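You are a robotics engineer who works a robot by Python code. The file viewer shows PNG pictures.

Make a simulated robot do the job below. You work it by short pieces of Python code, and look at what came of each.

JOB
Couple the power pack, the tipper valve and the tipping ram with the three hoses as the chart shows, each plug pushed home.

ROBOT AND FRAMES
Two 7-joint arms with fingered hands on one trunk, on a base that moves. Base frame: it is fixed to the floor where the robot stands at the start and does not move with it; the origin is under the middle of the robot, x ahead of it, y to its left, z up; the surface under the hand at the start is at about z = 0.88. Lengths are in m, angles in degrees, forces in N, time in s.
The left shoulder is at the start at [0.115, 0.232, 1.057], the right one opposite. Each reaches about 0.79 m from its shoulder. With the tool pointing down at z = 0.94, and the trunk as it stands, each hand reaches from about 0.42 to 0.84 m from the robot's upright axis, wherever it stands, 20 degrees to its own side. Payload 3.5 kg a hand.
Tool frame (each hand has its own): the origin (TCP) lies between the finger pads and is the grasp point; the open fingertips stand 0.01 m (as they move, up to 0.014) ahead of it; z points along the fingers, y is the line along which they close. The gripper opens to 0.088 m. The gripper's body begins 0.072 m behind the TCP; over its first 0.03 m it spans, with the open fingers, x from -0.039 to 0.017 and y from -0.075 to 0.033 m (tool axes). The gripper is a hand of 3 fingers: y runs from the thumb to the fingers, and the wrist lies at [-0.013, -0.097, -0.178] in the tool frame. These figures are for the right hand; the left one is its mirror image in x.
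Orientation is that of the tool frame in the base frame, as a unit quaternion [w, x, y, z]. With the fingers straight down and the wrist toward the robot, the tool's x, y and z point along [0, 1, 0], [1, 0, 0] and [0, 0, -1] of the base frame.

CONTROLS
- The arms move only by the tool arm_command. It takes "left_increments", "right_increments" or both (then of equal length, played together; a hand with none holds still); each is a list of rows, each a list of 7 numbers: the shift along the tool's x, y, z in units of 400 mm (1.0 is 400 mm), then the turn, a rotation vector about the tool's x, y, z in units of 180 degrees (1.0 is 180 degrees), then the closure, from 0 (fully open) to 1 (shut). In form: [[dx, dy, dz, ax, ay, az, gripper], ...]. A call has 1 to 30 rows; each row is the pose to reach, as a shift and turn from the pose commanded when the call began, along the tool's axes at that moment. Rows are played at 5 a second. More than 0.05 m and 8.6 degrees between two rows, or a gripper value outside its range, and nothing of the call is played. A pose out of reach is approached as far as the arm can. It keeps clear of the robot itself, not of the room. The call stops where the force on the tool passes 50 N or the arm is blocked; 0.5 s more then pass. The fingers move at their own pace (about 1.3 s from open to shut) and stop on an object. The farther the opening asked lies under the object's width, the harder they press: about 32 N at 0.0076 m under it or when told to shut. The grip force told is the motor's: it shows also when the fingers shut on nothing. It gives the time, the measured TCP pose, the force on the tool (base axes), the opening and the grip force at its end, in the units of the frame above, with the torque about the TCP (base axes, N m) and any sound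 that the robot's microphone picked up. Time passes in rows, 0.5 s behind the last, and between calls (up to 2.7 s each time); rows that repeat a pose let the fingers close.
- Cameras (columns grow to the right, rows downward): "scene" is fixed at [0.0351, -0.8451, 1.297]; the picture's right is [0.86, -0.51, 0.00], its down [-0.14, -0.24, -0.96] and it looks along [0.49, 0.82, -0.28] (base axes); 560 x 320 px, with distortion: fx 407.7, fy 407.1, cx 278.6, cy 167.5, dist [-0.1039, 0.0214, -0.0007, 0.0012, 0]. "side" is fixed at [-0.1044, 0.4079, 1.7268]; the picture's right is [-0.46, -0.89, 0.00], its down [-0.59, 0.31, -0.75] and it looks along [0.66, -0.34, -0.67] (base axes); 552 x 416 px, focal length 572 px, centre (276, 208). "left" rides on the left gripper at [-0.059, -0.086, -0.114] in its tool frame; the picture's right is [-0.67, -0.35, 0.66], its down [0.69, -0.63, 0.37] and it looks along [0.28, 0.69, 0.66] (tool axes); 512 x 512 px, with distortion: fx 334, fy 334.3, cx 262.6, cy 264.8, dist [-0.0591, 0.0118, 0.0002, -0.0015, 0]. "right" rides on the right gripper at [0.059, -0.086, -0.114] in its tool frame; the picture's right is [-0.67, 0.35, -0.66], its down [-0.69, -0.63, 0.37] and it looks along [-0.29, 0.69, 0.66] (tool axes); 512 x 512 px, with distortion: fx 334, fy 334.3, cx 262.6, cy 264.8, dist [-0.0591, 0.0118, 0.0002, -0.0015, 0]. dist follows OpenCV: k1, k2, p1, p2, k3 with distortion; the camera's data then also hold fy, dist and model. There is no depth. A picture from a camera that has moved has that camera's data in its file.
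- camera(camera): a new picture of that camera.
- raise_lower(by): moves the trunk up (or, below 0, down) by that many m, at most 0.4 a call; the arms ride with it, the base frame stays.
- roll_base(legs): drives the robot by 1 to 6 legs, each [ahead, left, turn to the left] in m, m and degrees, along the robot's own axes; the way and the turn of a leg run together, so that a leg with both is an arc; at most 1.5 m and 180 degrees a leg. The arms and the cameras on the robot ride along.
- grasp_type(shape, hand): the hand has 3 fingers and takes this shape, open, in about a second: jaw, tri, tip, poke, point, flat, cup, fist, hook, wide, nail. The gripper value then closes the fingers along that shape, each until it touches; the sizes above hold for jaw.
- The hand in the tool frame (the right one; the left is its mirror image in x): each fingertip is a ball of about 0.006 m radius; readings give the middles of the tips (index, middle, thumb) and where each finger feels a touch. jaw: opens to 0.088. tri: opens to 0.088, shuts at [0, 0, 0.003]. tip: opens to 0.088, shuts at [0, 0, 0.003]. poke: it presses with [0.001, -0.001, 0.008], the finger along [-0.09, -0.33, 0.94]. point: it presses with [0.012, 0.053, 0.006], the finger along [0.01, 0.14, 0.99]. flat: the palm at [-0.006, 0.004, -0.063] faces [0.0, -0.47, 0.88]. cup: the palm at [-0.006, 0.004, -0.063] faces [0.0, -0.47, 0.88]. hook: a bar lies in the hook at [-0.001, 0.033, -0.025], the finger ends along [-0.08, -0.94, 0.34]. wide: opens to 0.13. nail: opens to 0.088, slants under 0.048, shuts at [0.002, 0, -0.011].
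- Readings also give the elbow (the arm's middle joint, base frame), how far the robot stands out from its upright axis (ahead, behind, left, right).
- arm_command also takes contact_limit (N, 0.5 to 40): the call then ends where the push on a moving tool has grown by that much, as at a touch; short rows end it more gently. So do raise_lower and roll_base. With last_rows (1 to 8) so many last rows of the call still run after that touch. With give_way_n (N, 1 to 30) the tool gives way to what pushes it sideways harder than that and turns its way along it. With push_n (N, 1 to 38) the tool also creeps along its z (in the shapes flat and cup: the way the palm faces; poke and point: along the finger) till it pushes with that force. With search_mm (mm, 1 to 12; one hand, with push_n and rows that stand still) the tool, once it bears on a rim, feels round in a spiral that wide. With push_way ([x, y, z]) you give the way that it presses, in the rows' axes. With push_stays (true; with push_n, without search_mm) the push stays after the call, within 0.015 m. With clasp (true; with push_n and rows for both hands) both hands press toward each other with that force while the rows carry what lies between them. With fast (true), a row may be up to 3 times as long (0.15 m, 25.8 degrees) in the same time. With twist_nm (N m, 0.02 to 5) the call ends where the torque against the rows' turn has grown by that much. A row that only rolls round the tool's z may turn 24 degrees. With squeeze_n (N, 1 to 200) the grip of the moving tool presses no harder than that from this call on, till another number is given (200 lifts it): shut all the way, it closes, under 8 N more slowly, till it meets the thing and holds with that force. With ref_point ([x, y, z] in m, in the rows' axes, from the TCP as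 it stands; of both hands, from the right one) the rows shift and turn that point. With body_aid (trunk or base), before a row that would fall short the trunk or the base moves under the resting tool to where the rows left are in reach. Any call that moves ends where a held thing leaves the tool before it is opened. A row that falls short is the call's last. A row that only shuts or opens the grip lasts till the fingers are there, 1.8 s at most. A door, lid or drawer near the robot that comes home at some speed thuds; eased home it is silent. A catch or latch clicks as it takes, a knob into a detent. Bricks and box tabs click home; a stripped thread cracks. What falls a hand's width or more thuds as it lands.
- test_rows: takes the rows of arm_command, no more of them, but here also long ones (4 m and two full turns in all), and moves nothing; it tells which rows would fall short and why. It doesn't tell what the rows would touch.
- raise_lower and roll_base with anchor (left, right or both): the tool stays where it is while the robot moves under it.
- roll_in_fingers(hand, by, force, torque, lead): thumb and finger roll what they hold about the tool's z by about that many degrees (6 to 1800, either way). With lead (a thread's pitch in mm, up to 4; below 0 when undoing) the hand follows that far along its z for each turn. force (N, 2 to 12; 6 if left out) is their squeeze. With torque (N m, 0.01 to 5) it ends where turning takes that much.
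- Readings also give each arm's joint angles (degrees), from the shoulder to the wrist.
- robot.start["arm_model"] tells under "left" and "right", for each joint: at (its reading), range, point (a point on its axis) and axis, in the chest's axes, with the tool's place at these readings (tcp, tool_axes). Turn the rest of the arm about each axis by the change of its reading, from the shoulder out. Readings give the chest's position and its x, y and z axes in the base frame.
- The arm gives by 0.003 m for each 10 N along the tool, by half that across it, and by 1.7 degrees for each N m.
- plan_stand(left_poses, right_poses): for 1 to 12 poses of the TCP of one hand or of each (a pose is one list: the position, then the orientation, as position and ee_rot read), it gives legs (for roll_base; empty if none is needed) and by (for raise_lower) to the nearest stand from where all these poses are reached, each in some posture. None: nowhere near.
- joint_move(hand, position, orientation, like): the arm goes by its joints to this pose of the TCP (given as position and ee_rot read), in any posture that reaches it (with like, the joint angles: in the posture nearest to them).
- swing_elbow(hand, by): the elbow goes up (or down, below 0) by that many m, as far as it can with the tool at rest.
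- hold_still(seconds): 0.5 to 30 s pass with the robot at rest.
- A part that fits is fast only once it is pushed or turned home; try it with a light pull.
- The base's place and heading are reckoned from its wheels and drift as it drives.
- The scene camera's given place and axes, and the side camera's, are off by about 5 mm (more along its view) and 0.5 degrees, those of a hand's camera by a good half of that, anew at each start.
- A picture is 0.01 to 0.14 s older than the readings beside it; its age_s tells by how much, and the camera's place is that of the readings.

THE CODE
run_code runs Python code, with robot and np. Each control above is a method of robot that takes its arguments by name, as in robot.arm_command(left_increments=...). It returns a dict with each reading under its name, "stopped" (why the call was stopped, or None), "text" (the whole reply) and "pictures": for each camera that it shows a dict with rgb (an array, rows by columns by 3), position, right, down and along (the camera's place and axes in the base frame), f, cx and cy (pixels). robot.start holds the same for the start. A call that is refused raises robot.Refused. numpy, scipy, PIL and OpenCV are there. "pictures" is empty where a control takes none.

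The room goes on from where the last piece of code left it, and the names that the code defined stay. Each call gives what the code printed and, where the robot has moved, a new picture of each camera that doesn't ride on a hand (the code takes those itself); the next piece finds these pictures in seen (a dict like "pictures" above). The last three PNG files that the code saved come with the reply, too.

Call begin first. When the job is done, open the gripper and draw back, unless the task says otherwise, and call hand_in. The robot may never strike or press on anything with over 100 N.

Request:
begin()

```text
The code runs in /workdir/runs/start0.
time_s: 0.0
left_position: [0.4111, 0.3824, 1.238]
left_ee_rot: [0.001, 0.706, 0.708, -0.001]
left_wrist_force: [0.3, -0.6, -1.0]
left_ft_torque: [0.06, 0.0, -0.02]
left_gripper_width: 0.0876
left_gripper_force: 0.1
left_shape: jaw
left_fingertips: [[-0.0046, 0.049, 0.0021], [0.0093, 0.0499, 0.0027], [0.0004, -0.0498, 0.0008]]
left_joint angles: [120.1, 98.5, -39.3, 94.7, 163.3, -152.5, 94.0]
left_elbow: [0.1951, 0.4965, 1.1749]
right_position: [0.4646, -0.1023, 1.2656]
right_ee_rot: [-0.001, 0.707, 0.708, 0.0]
right_wrist_force: [-0.3, 0.4, 0.4]
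right_ft_torque: [-0.03, 0.01, -0.02]
right_gripper_width: 0.0875
right_gripper_force: 0.0
right_shape: jaw
right_fingertips: [[0.0044, 0.049, 0.0025], [-0.0096, 0.0503, 0.0024], [0.0001, -0.0493, 0.0009]]
right_joint angles: [158.4, 61.0, -83.9, 85.6, -116.0, 123.3, -163.6]
right_elbow: [0.2642, -0.3452, 1.2997]
trunk travel left (down, up): [-0.13, 0.325]
robot x, y, heading: [-0.0002, 0.002, 0.2]
stands out: [0.528, 0.237, 0.564, 0.406]
chest position: [0.0567, 0.0013, 1.0436]
chest axes: [[0.961, -0.0003, -0.2767], [0.0, 1.0, -0.001], [0.2767, 0.0009, 0.961]]
at 0 s; pictures: scene, side
```

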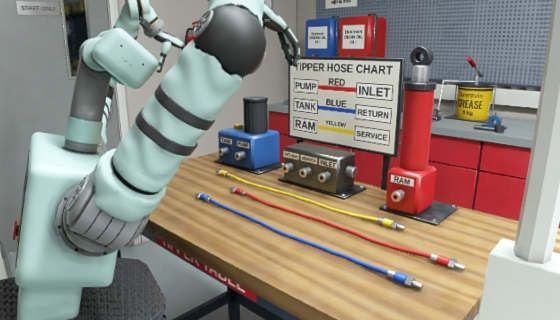

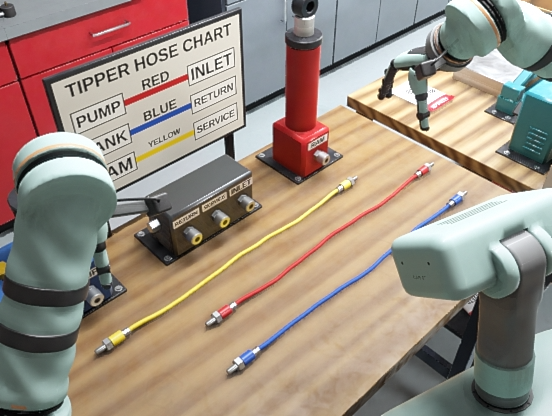

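```python
from PIL import Image
import cv2, json
print(robot.start.keys())
print(robot.start['arm_model'])
def save(p,name,s=2):
    im=Image.fromarray(p['rgb']); im=im.resize((int(im.width*s),int(im.height*s)),Image.LANCZOS); im.save(name)
P={}
for c in ['scene','side','left','right']:
    r=robot.camera(camera=c); P[c]=r['pictures'][c]
    print(c,{k:v for k,v in P[c].items() if k!='rgb'})
save(P['scene'],'scene.png',2.5);save(P['left'],'left.png');save(P['right'],'right.png')
```

```text
dict_keys(['stopped', 'text', 'time_s', 'left_position', 'left_ee_rot', 'left_wrist_force', 'left_ft_torque', 'left_gripper_width', 'left_gripper_force', 'left_shape', 'left_fingertips', 'left_joint angles', 'left_elbow', 'right_position', 'right_ee_rot', 'right_wrist_force', 'right_ft_torque', 'right_gripper_width', 'right_gripper_force', 'right_shape', 'right_fingertips', 'right_joint angles', 'right_elbow', 'trunk travel left (down, up)', 'robot x, y, heading', 'stands out', 'chest position', 'chest axes', 'pictures', 'arm_model'])
{'left': {'at': [120.14, 98.54, -39.33, 94.65, 163.33, -152.48, 93.97], 'range': [[-66.0, 170.0], [-23.0, 147.0], [-147.0, 147.0], [2.0, 144.0], [-164.0, 164.0], [-164.0, 164.0], [-172.0, 172.0]], 'point': [[0.0361, 0.172, 0.0006], [0.0533, 0.2305, 0.0293], [0.0649, 0.3138, 0.0623], [0.0963, 0.4971, 0.1657], [0.1131, 0.481, 0.2588], [0.1403, 0.3924, 0.4297], [0.1843, 0.3924, 0.3967]], 'axis': [[0.0013, -0.9551, -0.2964], [-0.5048, -0.2565, 0.8242], [-0.1286, -0.9219, -0.3656], [0.9802, -0.0622, -0.188], [-0.1396, 0.456, -0.8789], [-0.9178, 0.0592, -0.3926], [-0.8011, -0.0012, 0.5986]], 'slides': [False, False, False, False, False, False, False], 'tcp': [0.283, 0.3799, 0.286], 'tool_axes': [[-0.0011, 1.0, 0.0005], [0.9602, 0.0009, 0.2795], [0.2795, 0.0008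, -0.9602]]}, 'right': {'at': [158.4, 61.02, -83.89, 85.61, -115.99, 123.32, -163.61], 'range': [[-66.0, 170.0], [-23.0, 147.0], [-147.0, 147.0], [2.0, 144.0], [-164.0, 164.0], [-164.0, 164.0], [-172.0, 172.0]], 'point': [[0.0362, -0.174, 0.0003], [0.0435, -0.2301, 0.037], [0.0672, -0.272, 0.1134], [0.127, -0.3443, 0.3044], [0.15, -0.2821, 0.3737], [0.1836, -0.1173, 0.4712], [0.2276, -0.1172, 0.4383]], 'axis': [[-0.0008, -0.9556, 0.2946], [0.931, -0.1082, -0.3486], [0.2628, -0.4642, 0.8459], [-0.9527, 0.0141, 0.3037], [0.1726, 0.8475, 0.5019], [0.253, 0.8315, -0.4945], [0.8002, 0.0014, -0.5997]], 'slides': [False, False, False, False, False, False, False], 'tcp': [0.3261, -0.1043, 0.3274], 'tool_axes': [[-0.0009, 1.0, 0.0012], [0.9605, 0.0005, 0.2782], [0.2782, 0.0014, -0.9605]]}}
scene {'position': array([ 0.0351, -0.8451,  1.297 ]), 'right': array([ 0.8575, -0.5145,  0.    ]), 'down': array([-0.1428, -0.238 , -0.9607]), 'along': array([ 0.4943,  0.8238, -0.2776]), 'f': 407.7, 'cx': 278.6, 'cy': 167.5, 'fy': 407.1, 'dist': array([-0.1039,  0.0214, -0.0007,  0.0012,  0.    ]), 'model': 'radial', 'age_s': 0.04}
side {'position': array([-0.1044,  0.4079,  1.7268]), 'right': array([-0.4593, -0.8883,  0.    ]), 'down': array([-0.5917,  0.3059, -0.7458]), 'along': array([ 0.6625, -0.3426, -0.6661]), 'f': 571.5, 'cx': 276.0, 'cy': 208.0, 'age_s': 0.028}
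left {'position': array([0.326 , 0.3239, 1.3528]), 'right': array([-0.3492, -0.6708, -0.6543]), 'down': array([-0.6297,  0.685 , -0.3663]), 'along': array([ 0.694 ,  0.2841, -0.6616]), 'f': 334.0, 'cx': 262.6, 'cy': 264.8, 'fy': 334.3, 'dist': array([-0.0591,  0.0118,  0.0002, -0.0015,  0.    ]), 'model': 'radial', 'age_s': 0.034}
right {'position': array([ 0.379 , -0.0442,  1.381 ]), 'right': array([ 0.3504, -0.6697,  0.6549]), 'down': array([-0.6299, -0.6859, -0.3644]), 'along': array([ 0.6932, -0.2848, -0.662 ]), 'f': 334.0, 'cx': 262.6, 'cy': 264.8, 'fy': 334.3, 'dist': array([-0.0591,  0.0118,  0.0002, -0.0015,  0.    ]), 'model': 'radial', 'age_s': 0.018}
at 0 s; pictures: scene.png, left.png, right.png
```

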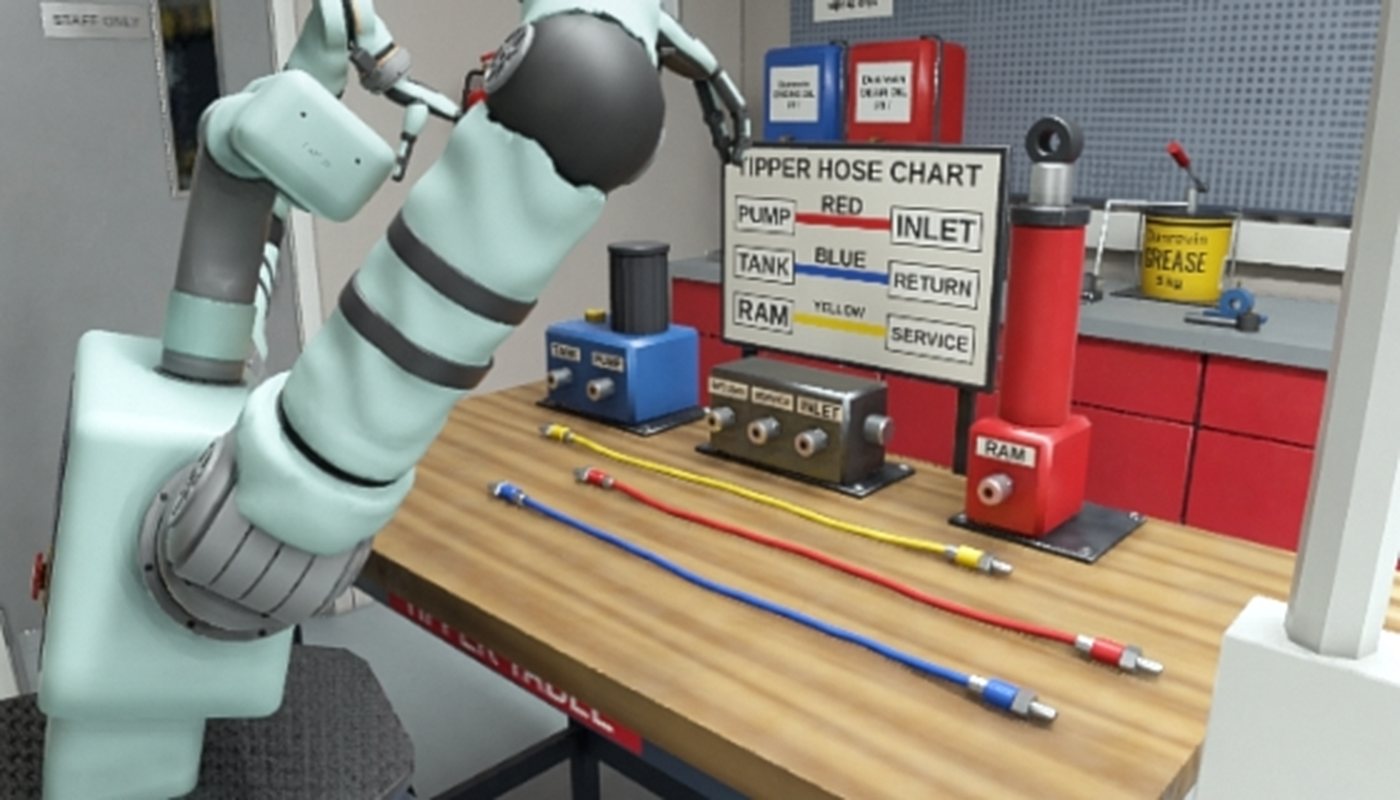

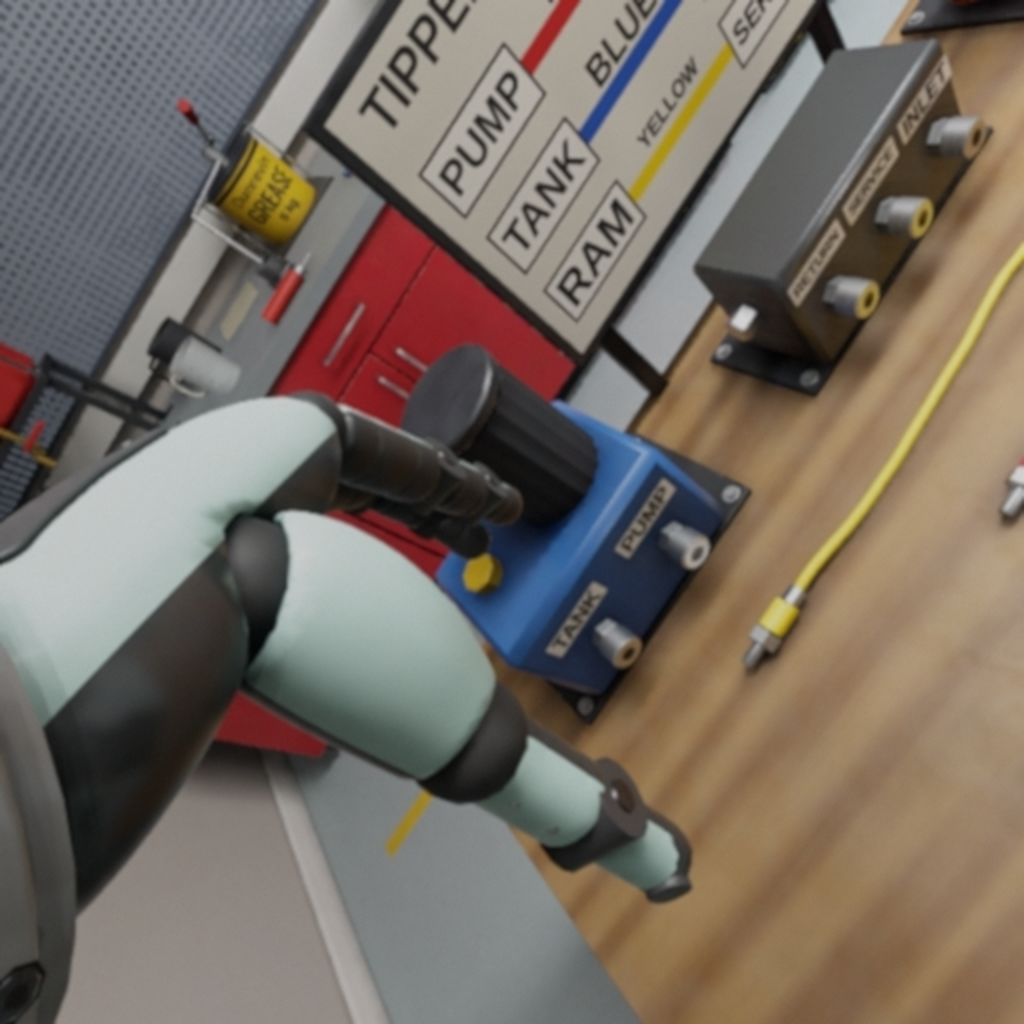

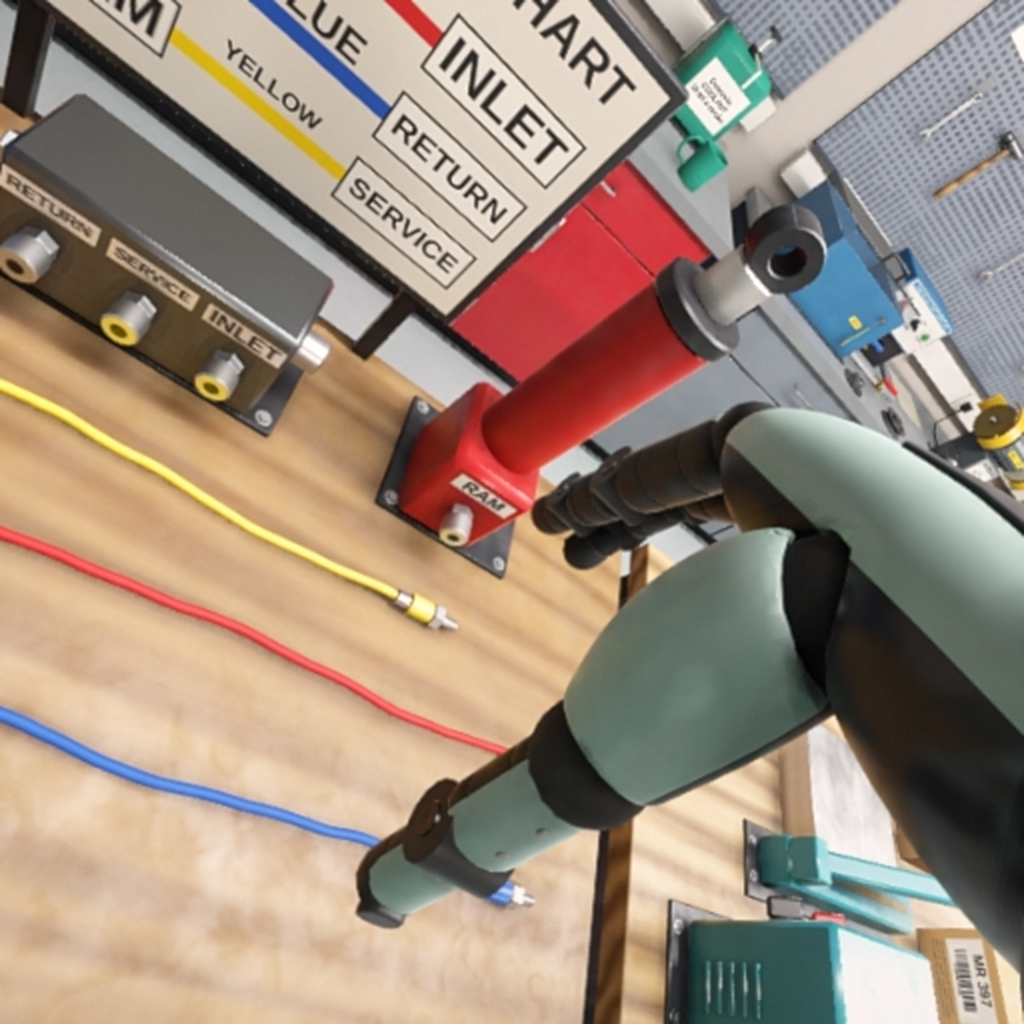

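```python
from scipy.spatial.transform import Rotation as Rot
from PIL import ImageDraw
np.set_printoptions(precision=4,suppress=True)
def Kof(p): return np.array([[p['f'],0,p['cx']],[0,p.get('fy',p['f']),p['cy']],[0,0,1.]])
def Dof(p): return np.array(p.get('dist',np.zeros(5)),float)
def Rc(p):
    M=np.array([p['right'],p['down'],p['along']],float).T
    u,s,vt=np.linalg.svd(M); return u@vt
def ray(p,uv):
    n=cv2.undistortPoints(np.array([[uv]],float),Kof(p),Dof(p))[0,0]
    d=Rc(p)@np.array([n[0],n[1],1]); return np.array(p['position'],float),d/np.linalg.norm(d)
def proj(p,X):
    X=np.atleast_2d(np.array(X,float)); Y=(X-p['position'])@Rc(p)
    return cv2.projectPoints(Y,np.zeros(3),np.zeros(3),Kof(p),Dof(p))[0][:,0].squeeze()
def onz(p,uv,z):
    o,d=ray(p,uv); return o+d*(z-o[2])/d[2]
def tri(obs):
    A=np.zeros((3,3));b=np.zeros(3)
    rs=[ray(p,uv) for p,uv in obs]
    for o,d in rs:
        M=np.eye(3)-np.outer(d,d);A+=M;b+=M@o
    X=np.linalg.solve(A,b)
    return X,[round(float(np.linalg.norm(np.cross(X-o,d))),4) for o,d in rs]
def crop(p,box,s=6,name=None,grid=10,marks=None):
    x0,y0,x1,y1=[int(v) for v in box]
    im=Image.fromarray(p['rgb']).crop((x0,y0,x1,y1)).resize(((x1-x0)*s,(y1-y0)*s),Image.BICUBIC)
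    d=ImageDraw.Draw(im)
    if grid:
        for x in range((x0//grid+1)*grid,x1,grid):
            X=(x-x0+.5)*s; d.line([(X,0),(X,8)],fill=(0,255,255)); d.text((X-8,8),str(x),fill=(0,255,255))
        for y in range((y0//grid+1)*grid,y1,grid):
            Y=(y-y0+.5)*s; d.line([(0,Y),(8,Y)],fill=(0,255,255)); d.text((10,Y-5),str(y),fill=(0,255,255))
    if marks is not None:
        for u,v in np.atleast_2d(marks):
            X=(u-x0+.5)*s;Y=(v-y0+.5)*s
            d.line([(X-4,Y),(X+4,Y)],fill=(0,255,0));d.line([(X,Y-4),(X,Y+4)],fill=(0,255,0))
    if name: im.save(name)
    return im
crop(P['scene'],(190,120,470,300),5,'a.png',20)
crop(P['side'],(60,130,480,400),3,'b.png',20)
```

```text
at 0 s; pictures: a.png, b.png
```

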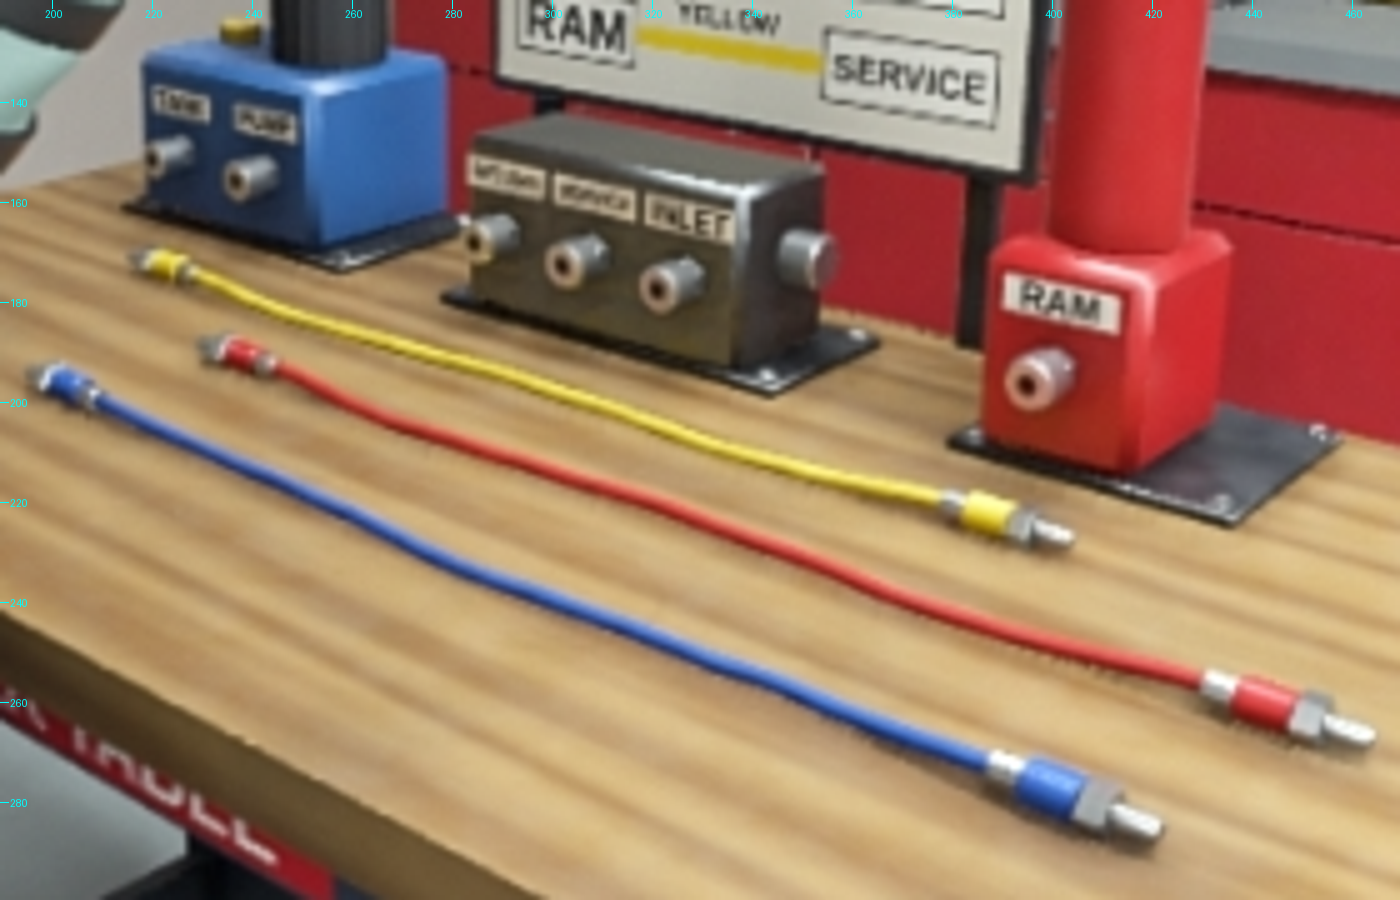

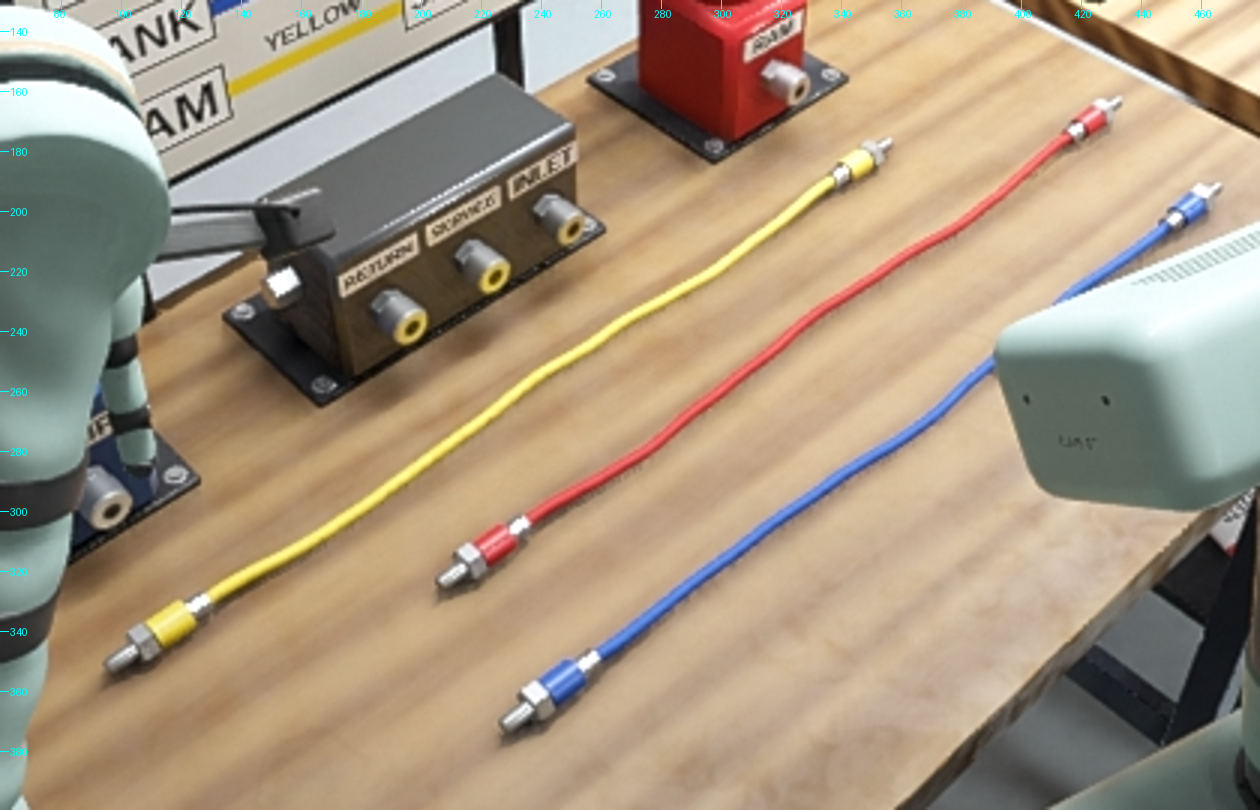

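```python
sc=lambda X,Y:(P['scene'],(190+X/5-.5,120+Y/5-.5))
sd=lambda X,Y:(P['side'],(60+X/3-.5,130+Y/3-.5))
lf=lambda X,Y:(P['left'],(X/2-.5,Y/2-.5))
rt=lambda X,Y:(P['right'],(X/2-.5,Y/2-.5))
obs=dict(
TANK=[sc(153,160),lf(627,655)],
PUMP=[sc(236,181),lf(697,554),sd(113,511)],
RETURN=[sc(477,243),lf(868,300),sd(411,327),rt(12,265)],
SERVICE=[sc(564,266),lf(922,219),sd(494,276),rt(120,331)],
INLET=[sc(657,291),lf(977,137),sd(573,231),rt(210,388)],
RAM=[sc(1026,384),sd(798,91),rt(454,537)],
yLtip=[sc(128,260),sd(108,665),lf(748,665)],
yLbody=[sc(165,266),sd(172,623),lf(779,617)],
yRtip=[sc(1072,539),sd(889,142),rt(456,626)],
yRbody=[sc(987,514),sd(860,163),rt(421,609)],
rLtip=[sc(201,345),sd(440,583),lf(1006,514)],
rLbody=[sc(240,355),sd(495,544)],
rRtip=[sc(1372,738),sd(1121,100)],
rRbody=[sc(1264,702),sd(1092,120)],
bLtip=[sc(28,374),sd(504,727)],
bLbody=[sc(68,385),sd(563,680)],
bRtip=[sc(1160,829),sd(1219,187),rt(533,902)],
bRbody=[sc(1052,789),sd(1190,207)],
)
E={}
for k,o in obs.items():
    E[k],e=tri(o); print(k,E[k],e)
print(robot.start['text'][:200])
```

```text
TANK [0.5825 0.4755 0.9478] [0.0007, 0.0007]
PUMP [0.6067 0.3908 0.9457] [0.0029, 0.0014, 0.0037]
RETURN [0.668  0.1808 0.9441] [0.0052, 0.0014, 0.0025, 0.004]
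SERVICE [0.6881 0.1131 0.9432] [0.0046, 0.0009, 0.0027, 0.0032]
INLET [0.7062 0.046  0.9429] [0.005, 0.0016, 0.0032, 0.0034]
RAM [ 0.7726 -0.175   0.9415] [0.0056, 0.0026, 0.0046]
yLtip [0.5401 0.4208 0.8939] [0.0011, 0.0015, 0.0023]
yLbody [0.5501 0.3808 0.898 ] [0.0007, 0.0023, 0.0027]
yRtip [ 0.74   -0.2412  0.8902] [0.0057, 0.002, 0.0049]
yRbody [ 0.7236 -0.2024  0.8941] [0.004, 0.0006, 0.004]
rLtip [0.5077 0.2313 0.8932] [0.0007, 0.0015, 0.001]
rLbody [0.5156 0.1927 0.8972] [0.0005, 0.0005]
rRtip [ 0.7023 -0.4365  0.8904] [0.0027, 0.0027]
rRbody [ 0.6884 -0.3959  0.8928] [0.0016, 0.0016]
bLtip [0.4    0.2377 0.8927] [0.0002, 0.0002]
bLbody [0.4096 0.197  0.897 ] [0.0001, 0.0001]
bRtip [ 0.5785 -0.4333  0.8899] [0.0044, 0.0023, 0.0047]
bRbody [ 0.5695 -0.3939  0.892 ] [0.0002, 0.0002]
time_s: 0.0
left_position: [0.4111, 0.3824, 1.238]
left_ee_rot: [0.001, 0.706, 0.708, -0.001]
left_wrist_force: [0.3, -0.6, -1.0]
left_ft_torque: [0.06, 0.0, -0.02]
left_gripper_width: 0.0876
left_gri
at 0 s; pictures: none, as the robot has not moved
```

```python
import time
yaw=np.radians(16.3); U=np.array([np.cos(yaw),np.sin(yaw),0]);V=np.array([-np.sin(yaw),np.cos(yaw),0]);Z=np.array([0,0,1.])
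def uv(X): return np.array([X@U,X@V,X[2]])
def W(u,v,z): return u*U+v*V+z*Z
for k in E: print(k,uv(E[k]))
for n,(p,q) in dict(e1=sd(895,808),e2=sd(1200,515),e3=sc(0,612),e4=sc(545,897),r1=sd(1000,5),r2=sd(1258,145)).items(): print(n,uv(onz(p,q,0.882)))
print('left edge',uv(onz(*lf(640,1020),0.882)),uv(onz(*lf(510,830),0.882)))
def quat(R):
    q=Rot.from_matrix(R).as_quat(); return [float(q[3]),float(q[0]),float(q[1]),float(q[2])]
def Rq(q): return Rot.from_quat([q[1],q[2],q[3],q[0]]).as_matrix()
def Rtool(hand,d,pitch=0,roll=0):
    # d: horizontal direction of plug tip. right: tip=-x ; left: tip=+x ; pitch>0: fingers lean toward tip
    d=np.array(d,float);d/=np.linalg.norm(d)
    x=-d if hand=='right' else d
    z=-Z-(-Z@x)*x; z/=np.linalg.norm(z); y=np.cross(z,x)
    R=np.array([x,y,z]).T
    s=-1 if hand=='right' else 1
    return R@Rot.from_rotvec([np.radians(roll),0,0]).as_matrix()@Rot.from_rotvec([0,s*np.radians(pitch),0]).as_matrix()
def pose(X,R): return [float(v) for v in X]+quat(R)
for pitch in [0,25]:
  for hand,ks in [('right',['RAM','INLET','RETURN']),('left',['SERVICE','PUMP','TANK'])]:
    for k in ks:
        r=robot.plan_stand(**{hand+'_poses':[pose(E[k]-0.02*U,Rtool(hand,U,pitch)),pose(E[k]-0.08*U+0.02*Z,Rtool(hand,U,pitch))]})
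        print(pitch,hand,k,r['text'])
```

```text
TANK [0.6925 0.2929 0.9478]
PUMP [0.692  0.2048 0.9457]
RETURN [ 0.6919 -0.014   0.9441]
SERVICE [ 0.6922 -0.0846  0.9432]
INLET [ 0.6907 -0.154   0.9429]
RAM [ 0.6924 -0.3848  0.9415]
yLtip [0.6364 0.2523 0.8939]
yLbody [0.6349 0.211  0.898 ]
yRtip [ 0.6425 -0.4391  0.8902]
yRbody [ 0.6377 -0.3973  0.8941]
rLtip [0.5522 0.0796 0.8932]
rLbody [0.5489 0.0402 0.8972]
rRtip [ 0.5515 -0.6161  0.8904]
rRbody [ 0.5496 -0.5732  0.8928]
bLtip [0.4507 0.1159 0.8927]
bLbody [0.4485 0.0741 0.897 ]
bRtip [ 0.4336 -0.5782  0.8899]
bRbody [ 0.4361 -0.5379  0.892 ]
e1 [ 0.2727 -0.0083  0.882 ]
e2 [ 0.2712 -0.3001  0.882 ]
e3 [ 0.2694 -0.11    0.882 ]
e4 [ 0.2684 -0.432   0.882 ]
r1 [ 0.7062 -0.6609  0.882 ]
r2 [ 0.4459 -0.652   0.882 ]
left edge [0.5565 0.4926 0.882 ] [0.7355 0.4914 0.882 ]
0 right RAM legs: [[0.15, -0.075, 0.0], [0.0, 0.0, 15.0]]
by: 0.0
0 right INLET legs: [[0.15, -0.075, 0.0], [0.0, 0.0, 15.0]]
by: 0.0
0 right RETURN legs: [[0.075, 0.15, 0.0], [0.0, 0.0, 15.0]]
by: 0.0
0 left SERVICE legs: [[0.075, 0.0, 0.0]]
by: 0.0
0 left PUMP legs: [[0.075, 0.0, 0.0]]
by: 0.0
0 left TANK legs: [[0.075, 0.075, 0.0]]
by: 0.0
25 right RAM legs: [[0.15, -0.15, 0.0]]
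by: 0.0
25 right INLET legs: [[0.075, 0.075, 0.0]]
by: 0.0
25 right RETURN legs: [[0.075, 0.0, 0.0], [0.0, 0.0, 15.0]]
by: 0.0
25 left SERVICE legs: []
by: 0.0
25 left PUMP legs: []
by: 0.0
25 left TANK legs: []
by: 0.0
at 0 s; pictures: scene, side
```

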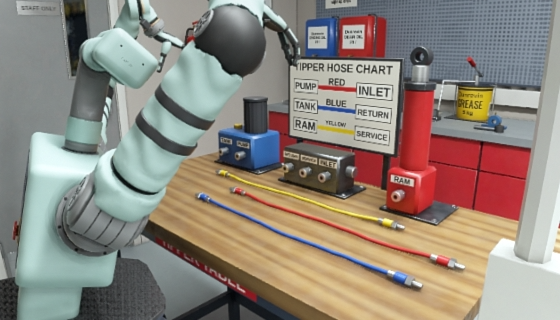

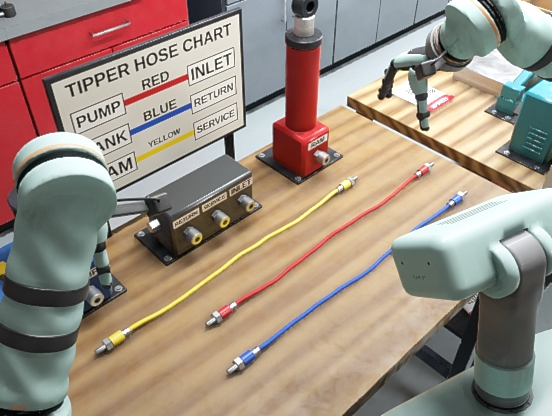

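```python
def ony(p,q,y):
    o,d=ray(p,q); return o+d*(y-o[1])/d[1]
for q in [(112,285),(118,252),(80,290),(76,318),(20,300),(18,285)]:
    print(q,[ony(P['scene'],q,y) for y in (-0.17,-0.1,0)])
for q in [(165,305),(155,272),(140,259)]:
    print('base',q,[onz(P['scene'],q,z) for z in (0.25,0.35,0.45,0.55)])
for q in [(233,300),(233,318)]:
    print('leg',q,[uv(onz(P['scene'],q,z)) for z in (0.1,0.2,0.3,0.45,0.55)])
crop(P['scene'],(0,100,300,320),4,'a.png',20)
crop(P['side'],(340,200,552,416),5,'b.png',20)
AM=robot.start['arm_model']
def fk(hand,q):
    m=AM[hand];R=np.eye(3);t=np.zeros(3);pts=[]
    for i in range(7):
        a=np.array(m['axis'][i]);a/=np.linalg.norm(a);p=np.array(m['point'][i])
        pts.append(R@p+t)
        Ri=Rot.from_rotvec(a*np.radians(q[i]-m['at'][i])).as_matrix()
        t=R@(p-Ri@p)+t;R=R@Ri
    return R@np.array(m['tcp'])+t,R@np.array(m['tool_axes']).T,np.array(pts)
S=robot.start
C=np.array(S['chest axes']).T;c=np.array(S['chest position'])
for h in ['left','right']:
    p,R,pts=fk(h,S[h+'_joint angles']);print(C@p+c,S[h+'_position']);print(C@R);print(pts@C.T+c)
```

```text
(112, 285) [array([ 0.0987, -0.17  ,  0.905 ]), array([ 0.1053, -0.1   ,  0.8644]), array([0.1147, 0.    , 0.8063])]
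(118, 252) [array([ 0.1166, -0.17  ,  0.9654]), array([ 0.1251, -0.1   ,  0.9311]), array([0.1371, 0.    , 0.8819])]
(80, 290) [array([ 0.0459, -0.17  ,  0.9108]), array([ 0.047 , -0.1   ,  0.8707]), array([0.0486, 0.    , 0.8135])]
(76, 318) [array([ 0.0311, -0.17  ,  0.8588]), array([ 0.0307, -0.1   ,  0.8134]), array([0.0301, 0.    , 0.7484])]
(20, 300) [array([-0.0461, -0.17  ,  0.9191]), array([-0.0545, -0.1   ,  0.8799]), array([-0.0665,  0.    ,  0.8239])]
(18, 285) [array([-0.0438, -0.17  ,  0.9463]), array([-0.052, -0.1  ,  0.91 ]), array([-0.0637,  0.    ,  0.858 ])]
base (165, 305) [array([0.38  , 0.6814, 0.25  ]), array([0.3471, 0.5356, 0.35  ]), array([0.3141, 0.3898, 0.45  ]), array([0.2812, 0.244 , 0.55  ])]
base (155, 272) [array([0.4157, 0.9777, 0.25  ]), array([0.3793, 0.8036, 0.35  ]), array([0.343 , 0.6295, 0.45  ]), array([0.3066, 0.4554, 0.55  ])]
base (140, 259) [array([0.381 , 1.1483, 0.25  ]), array([0.3479, 0.958 , 0.35  ]), array([0.3149, 0.7676, 0.45  ]), array([0.2819, 0.5772, 0.55  ])]
leg (233, 300) [array([0.9268, 0.5344, 0.1   ]), array([0.8324, 0.4212, 0.2   ]), array([0.738, 0.308, 0.3  ]), array([0.5963, 0.1381, 0.45  ]), array([0.5019, 0.0249, 0.55  ])]
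leg (233, 318) [array([0.8304, 0.4248, 0.1   ]), array([0.744 , 0.3208, 0.2   ]), array([0.6576, 0.2167, 0.3   ]), array([0.5281, 0.0606, 0.45  ]), array([ 0.4417, -0.0435,  0.55  ])]
[0.408  0.3812 1.2396] [0.4111, 0.3824, 1.238]
[[-0.0008  1.0001  0.0029]
 [ 1.      0.0007  0.001 ]
 [ 0.0009  0.0029 -1.0001]]
[[0.0916 0.1733 1.034 ]
 [0.116  0.2318 1.0568]
 [0.1364 0.3151 1.0852]
 [0.1953 0.4985 1.1757]
 [0.2372 0.4823 1.2605]
 [0.3106 0.3937 1.4172]
 [0.3438 0.3937 1.3733]]
[ 0.4608 -0.1027  1.2681] [0.4646, -0.1023, 1.2656]
[[-0.0005  1.      0.0019]
 [ 1.      0.0004  0.0002]
 [ 0.0002  0.0019 -1.    ]]
[[ 0.0916 -0.1727  1.034 ]
 [ 0.1087 -0.2288  1.0674]
 [ 0.1527 -0.2706  1.1343]
 [ 0.263  -0.3427  1.3014]
 [ 0.3043 -0.2804  1.3615]
 [ 0.3636 -0.1155  1.4457]
 [ 0.3968 -0.1155  1.4019]]
at 0 s; pictures: a.png, b.png
```

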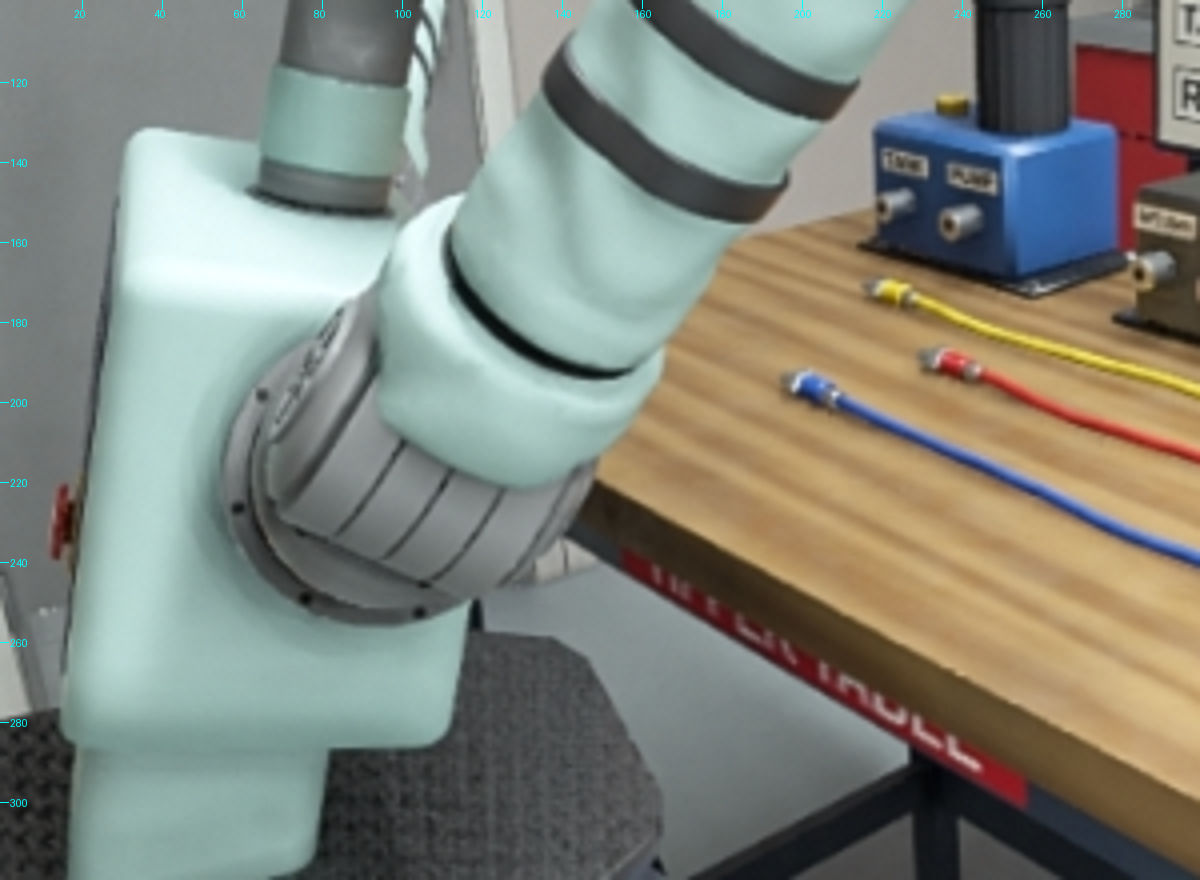

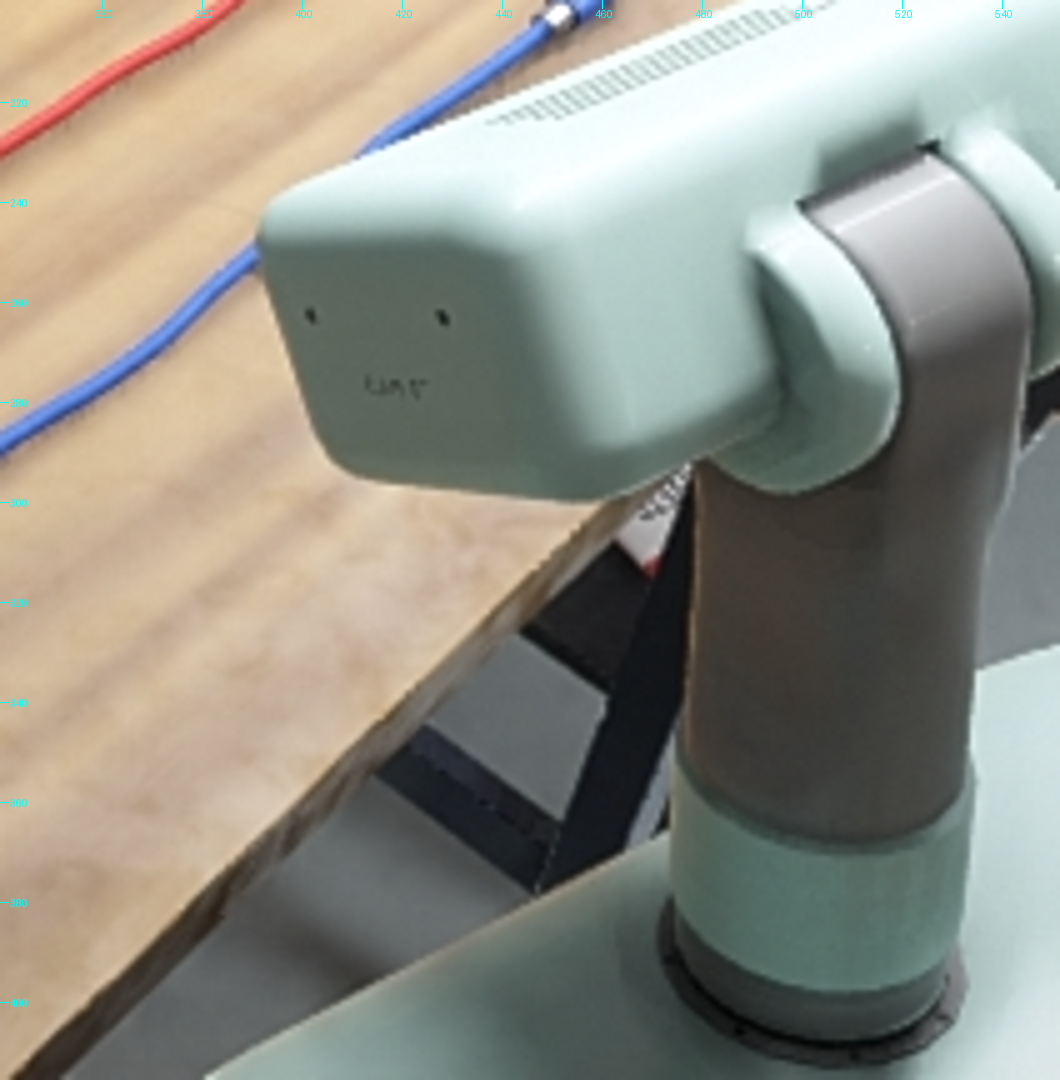

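```python
from scipy.optimize import least_squares
def rodr(a,t):
    K=np.array([[0,-a[2],a[1]],[a[2],0,-a[0]],[-a[1],a[0],0]]);return np.eye(3)+np.sin(t)*K+(1-np.cos(t))*K@K
AX={h:np.array([np.array(a)/np.linalg.norm(a) for a in AM[h]['axis']]) for h in AM}
PT={h:np.array(AM[h]['point']) for h in AM}
def fkJ(hand,q):
    m=AM[hand];R=np.eye(3);t=np.zeros(3);pts=[];axs=[]
    for i in range(7):
        a=AX[hand][i];p=PT[hand][i]
        pts.append(R@p+t);axs.append(R@a)
        Ri=rodr(a,np.radians(q[i]-m['at'][i]))
        t=R@(p-Ri@p)+t;R=R@Ri
    X=R@np.array(m['tcp'])+t;pts=np.array(pts);axs=np.array(axs)
    J=np.vstack([np.cross(axs,X-pts).T,axs.T])
    return X,R@np.array(m['tool_axes']).T,pts,J
def ik(hand,X,R,q0,it=60,margin=3):
    rg=np.array(AM[hand]['range']);q=np.array(q0,float)
    for k in range(it):
        x,r,pts,J=fkJ(hand,q)
        e=np.r_[X-x,0.2*Rot.from_matrix(R@r.T).as_rotvec()]
        if np.linalg.norm(e)<3e-4: break
        J=J.copy();J[3:]*=0.2
        dq=J.T@np.linalg.solve(J@J.T+1e-4*np.eye(6),e)
        dq*=min(1,0.3/np.abs(dq).max())
        q=np.clip(q+np.degrees(dq),rg[:,0]+margin,rg[:,1]-margin)
    return q,np.linalg.norm(e),pts
C0=C.copy();c0=np.array([0.0569,0,1.0436])
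ex=np.array([1.,0,0]);ey=np.array([0,1.,0])
rng=np.random.default_rng(0)
def sols(hand,Xb,Rb,n=25,C=C0,c=c0):
    rg=np.array(AM[hand]['range']);out=[]
    for i in range(n):
        q0=rng.uniform(rg[:,0],rg[:,1]) if i else AM[hand]['at']
        q,e,pts=ik(hand,C.T@(Xb-c),C.T@Rb,q0)
        if e<1e-3:
            mg=np.minimum(q-rg[:,0],rg[:,1]-q).min()
            out.append((round(mg),np.round(q),C@pts[3]+c))
    return sorted(out,key=lambda t:-t[0])
t0=time.time()
for pitch in [0,15,30]:
  for ub in [0.06,0.1]:
    s=sols('right',np.array([0.675-ub,-0.155,0.945]),Rtool('right',ex,pitch))
    print('ins',pitch,ub,len(s));[print('   ',a) for a in s[:3]]
print(time.time()-t0)
```

```text
ins 0 0.06 11
    (44, array([  85.,   46.,  -32.,   68., -120.,  115.,   91.]), array([ 0.388 , -0.3629,  1.0098]))
    (34, array([ 124.,   58., -113.,   69.,  -43.,   75.,   84.]), array([ 0.366 , -0.3613,  1.1689]))
    (30, array([  81.,   36.,  -13.,   68.,  131., -134.,   -1.]), array([ 0.3946, -0.3281,  0.9732]))
ins 0 0.1 10
    (17, array([  74.,   33.,   -5.,   82.,  138., -147.,   16.]), array([ 0.3826, -0.328 ,  0.9366]))
    (4, array([113.,  67., -91.,  84., 160., -75., -39.]), array([ 0.3478, -0.4093,  1.1387]))
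    (3, array([143.,   1., 144.,  83.,  46., 118.,  10.]), array([ 0.353 , -0.103 ,  1.1957]))
ins 15 0.06 15
    (59, array([ 89.,  62., -53.,  85., -95.,  81., 103.]), array([ 0.3569, -0.4186,  1.0533]))
    (59, array([  85.,   59.,  -45.,   85., -102.,   87.,  102.]), array([ 0.36  , -0.4141,  1.0344]))
    (46, array([ 119.,   67., -101.,   86.,  -56.,   57.,   96.]), array([ 0.342 , -0.4069,  1.1575]))
ins 15 0.1 9
    (46, array([112.,  74., -89.,  98., -68.,  58., 107.]), array([ 0.3228, -0.4376,  1.1399]))
    (36, array([ 83.,  65., -45.,  97., 128., -82., -23.]), array([ 0.3392, -0.4397,  1.0398]))
    (30, array([  70.,   46.,  -15.,   96., -134.,  114.,   97.]), array([ 0.3575, -0.389 ,  0.9465]))
ins 30 0.06 9
    (46, array([ 72.,  56., -28.,  98., 109., -85., -27.]), array([ 0.3439, -0.4236,  0.98  ]))
    (45, array([ 89.,  70., -58.,  99., 117., -60., -36.]), array([ 0.3308, -0.4479,  1.0659]))
    (34, array([ 127.,   72., -113.,   99.,  -54.,   33.,  100.]), array([ 0.3176, -0.4213,  1.1808]))
ins 30 0.1 10
    (36, array([  61.,   35.,   -2.,  108.,  108., -120.,  -11.]), array([ 0.3436, -0.3597,  0.8877]))
    (35, array([  70.,   64.,  -31.,  109., -115.,   78.,  113.]), array([ 0.3218, -0.4522,  0.9971]))
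    (35, array([ 75.,  69., -40., 109., 111., -70., -26.]), array([ 0.317 , -0.4609,  1.0255]))
5.330840826034546
at 0 s; pictures: none, as the robot has not moved
```

```python
ST=robot.start
def upd(r):
    global ST
    if 'left_position' in r: ST=r
    return r
def cur(h): return np.array(ST[h+'_position']),Rq(ST[h+'_ee_rot'])
def brief(r=None,hands=('left','right')):
    r=r or ST
    print('t',r['time_s'],'stopped:',r['stopped'],'base',r.get('robot x, y, heading'))
    for h in hands:
        print(' ',h,'uvz',uv(np.array(r[h+'_position'])),'F(uvz)',uv(np.array(r[h+'_wrist_force'])).round(1),'T',uv(np.array(r[h+'_ft_torque'])).round(2),'w',r[h+'_gripper_width'],'gf',r[h+'_gripper_force'],'q',r[h+'_joint angles'],'elb',uv(np.array(r[h+'_elbow'])).round(3))
G={'left':0.,'right':0.}
def mkrows(h,way,n,g):
    # way: list of (X,R); n rows per segment
    X0,R0=cur(h);rows=[];Xa,Ra=X0,R0
    for (Xb,Rb),k in zip(way,n):
        rv=Rot.from_matrix(Ra.T@Rb).as_rotvec()
        for i in range(1,k+1):
            s=i/k;X=Xa+(Xb-Xa)*s;R=Ra@Rot.from_rotvec(rv*s).as_matrix()
            rows.append([float(v) for v in np.r_[R0.T@(X-X0)/0.4,Rot.from_matrix(R0.T@R).as_rotvec()/np.pi,g]])
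        Xa,Ra=Xb,Rb
    return rows
def plan(left=None,right=None,step=0.025,astep=6,gl=None,gr=None):
    ways={h:(w if isinstance(w,list) else [w]) for h,w in dict(left=left,right=right).items() if w is not None}
    m=len(list(ways.values())[0]);n=[1]*m
    for h,w in ways.items():
        Xa,Ra=cur(h)
        for i,(Xb,Rb) in enumerate(w):
            n[i]=max(n[i],int(np.ceil(np.linalg.norm(Xb-Xa)/step)),int(np.ceil(np.degrees(Rot.from_matrix(Ra.T@Rb).magnitude())/astep)));Xa,Ra=Xb,Rb
    g=dict(left=G['left'] if gl is None else gl,right=G['right'] if gr is None else gr)
    return {h+'_increments':mkrows(h,w,n,g[h]) for h,w in ways.items()}
def test(**k):
    a=plan(**k);print(robot.test_rows(**a)['text'])
def move(left=None,right=None,step=0.025,astep=6,gl=None,gr=None,hold=0,quiet=False,**kw):
    a=plan(left,right,step,astep,gl,gr)
    for k in a: a[k]+= [a[k][-1]]*hold
    if gl is not None:G['left']=gl
    if gr is not None:G['right']=gr
    r=upd(robot.arm_command(**a,**kw))
    if not quiet or r['stopped']: brief(r,[k.split('_')[0] for k in a])
    return r
def grip(gl=None,gr=None,n=2,**kw):
    a={}
    if gl is not None: a['left_increments']=[[0,0,0,0,0,0,gl]]*n;G['left']=gl
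    if gr is not None: a['right_increments']=[[0,0,0,0,0,0,gr]]*n;G['right']=gr
    return upd(robot.arm_command(**a,**kw))
LOG=[]
def cam(c):
    r=robot.camera(camera=c);p=dict(r['pictures'][c]);p['cam']=c
    if c in('left','right'): p['X'],p['R']=cur(c)
    p['id']=len(LOG);LOG.append(p);return p
r=upd(robot.roll_base(legs=[[0,0,16.3],[0.06,0,0]]))
print(r['text'])
```

```text
time_s: 2.5
left_position: [0.3416, 0.5027, 1.2363]
left_ee_rot: [-0.001, 0.597, 0.802, -0.001]
left_wrist_force: [-0.5, 0.2, -0.8]
left_ft_torque: [-0.03, -0.01, 0.0]
left_gripper_width: 0.0876
left_gripper_force: 0.1
left_shape: jaw
left_fingertips: [[-0.0046, 0.049, 0.0021], [0.0093, 0.0499, 0.0027], [0.0004, -0.0498, 0.0008]]
left_joint angles: [120.5, 98.7, -39.5, 94.7, 163.7, -152.7, 94.2]
left_elbow: [0.1011, 0.5539, 1.1746]
right_position: [0.5332, 0.054, 1.2663]
right_ee_rot: [-0.001, 0.596, 0.803, 0.0]
right_wrist_force: [-0.1, 0.4, -0.1]
right_ft_torque: [0.01, -0.01, -0.01]
right_gripper_width: 0.0876
right_gripper_force: 0.1
right_shape: jaw
right_fingertips: [[0.0044, 0.049, 0.0025], [-0.0096, 0.0503, 0.0024], [0.0001, -0.0493, 0.0009]]
right_joint angles: [158.6, 61.0, -84.0, 85.6, -116.0, 123.5, -163.7]
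right_elbow: [0.4072, -0.2374, 1.3023]
trunk travel left (down, up): [-0.13, 0.325]
robot x, y, heading: [0.0611, 0.0156, 16.7]
stands out: [0.528, 0.255, 0.564, 0.406]
chest position: [0.1118, 0.0341, 1.0441]
chest axes: [[0.9205, 0.2751, -0.2775], [-0.2867, 0.958, -0.001], [0.2656, 0.0805, 0.9607]]
at 3 s; pictures: scene, side
```

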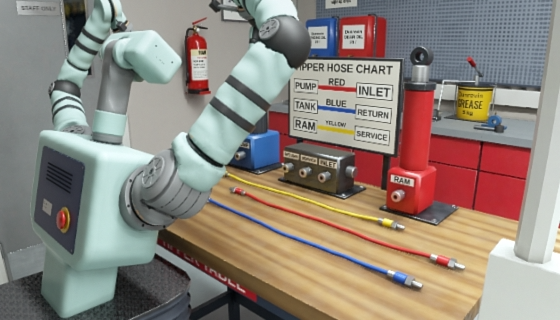

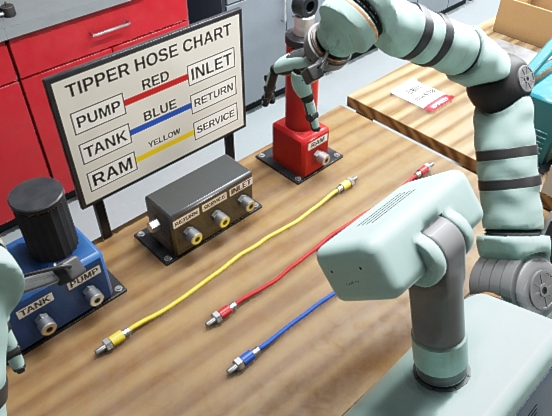

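```python
ps=cam('scene');pd=cam('side')
crop(ps,(100,200,340,320),6,'a.png',20)
# deck corners: guess heights
for q in [(190,295),(182,275),(170,268)]:
    print(q,[uv(onz(ps,q,z)) for z in (0.6,0.65,0.7,0.75)])
def onu(p,q,u):
    o,d=ray(p,q); return o+d*(u-o@U)/(d@U)
for q in [(257,301),(257,293),(200,268)]:
    print('sign',[uv(onu(ps,q,u)) for u in (0.28,0.3,0.32)])
save(cam('left'),'left.png');save(cam('right'),'right.png')
```

```text
(190, 295) [array([0.3827, 0.0801, 0.6   ]), array([0.3406, 0.0155, 0.65  ]), array([ 0.2986, -0.0492,  0.7   ]), array([ 0.2565, -0.1138,  0.75  ])]
(182, 275) [array([0.4321, 0.1928, 0.6   ]), array([0.3865, 0.1201, 0.65  ]), array([0.3409, 0.0474, 0.7   ]), array([ 0.2953, -0.0254,  0.75  ])]
(170, 268) [array([0.4297, 0.2593, 0.6   ]), array([0.3843, 0.1818, 0.65  ]), array([0.3389, 0.1043, 0.7   ]), array([0.2934, 0.0268, 0.75  ])]
sign [array([ 0.28  , -0.3154,  0.8174]), array([ 0.3   , -0.2945,  0.7976]), array([ 0.32  , -0.2736,  0.7778])]
sign [array([ 0.28  , -0.3159,  0.8364]), array([ 0.3   , -0.295 ,  0.8173]), array([ 0.32  , -0.2741,  0.7982])]
sign [array([ 0.28  , -0.1284,  0.818 ]), array([ 0.3   , -0.0998,  0.7982]), array([ 0.32  , -0.0711,  0.7784])]
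at 3 s; pictures: a.png, left.png, right.png
```

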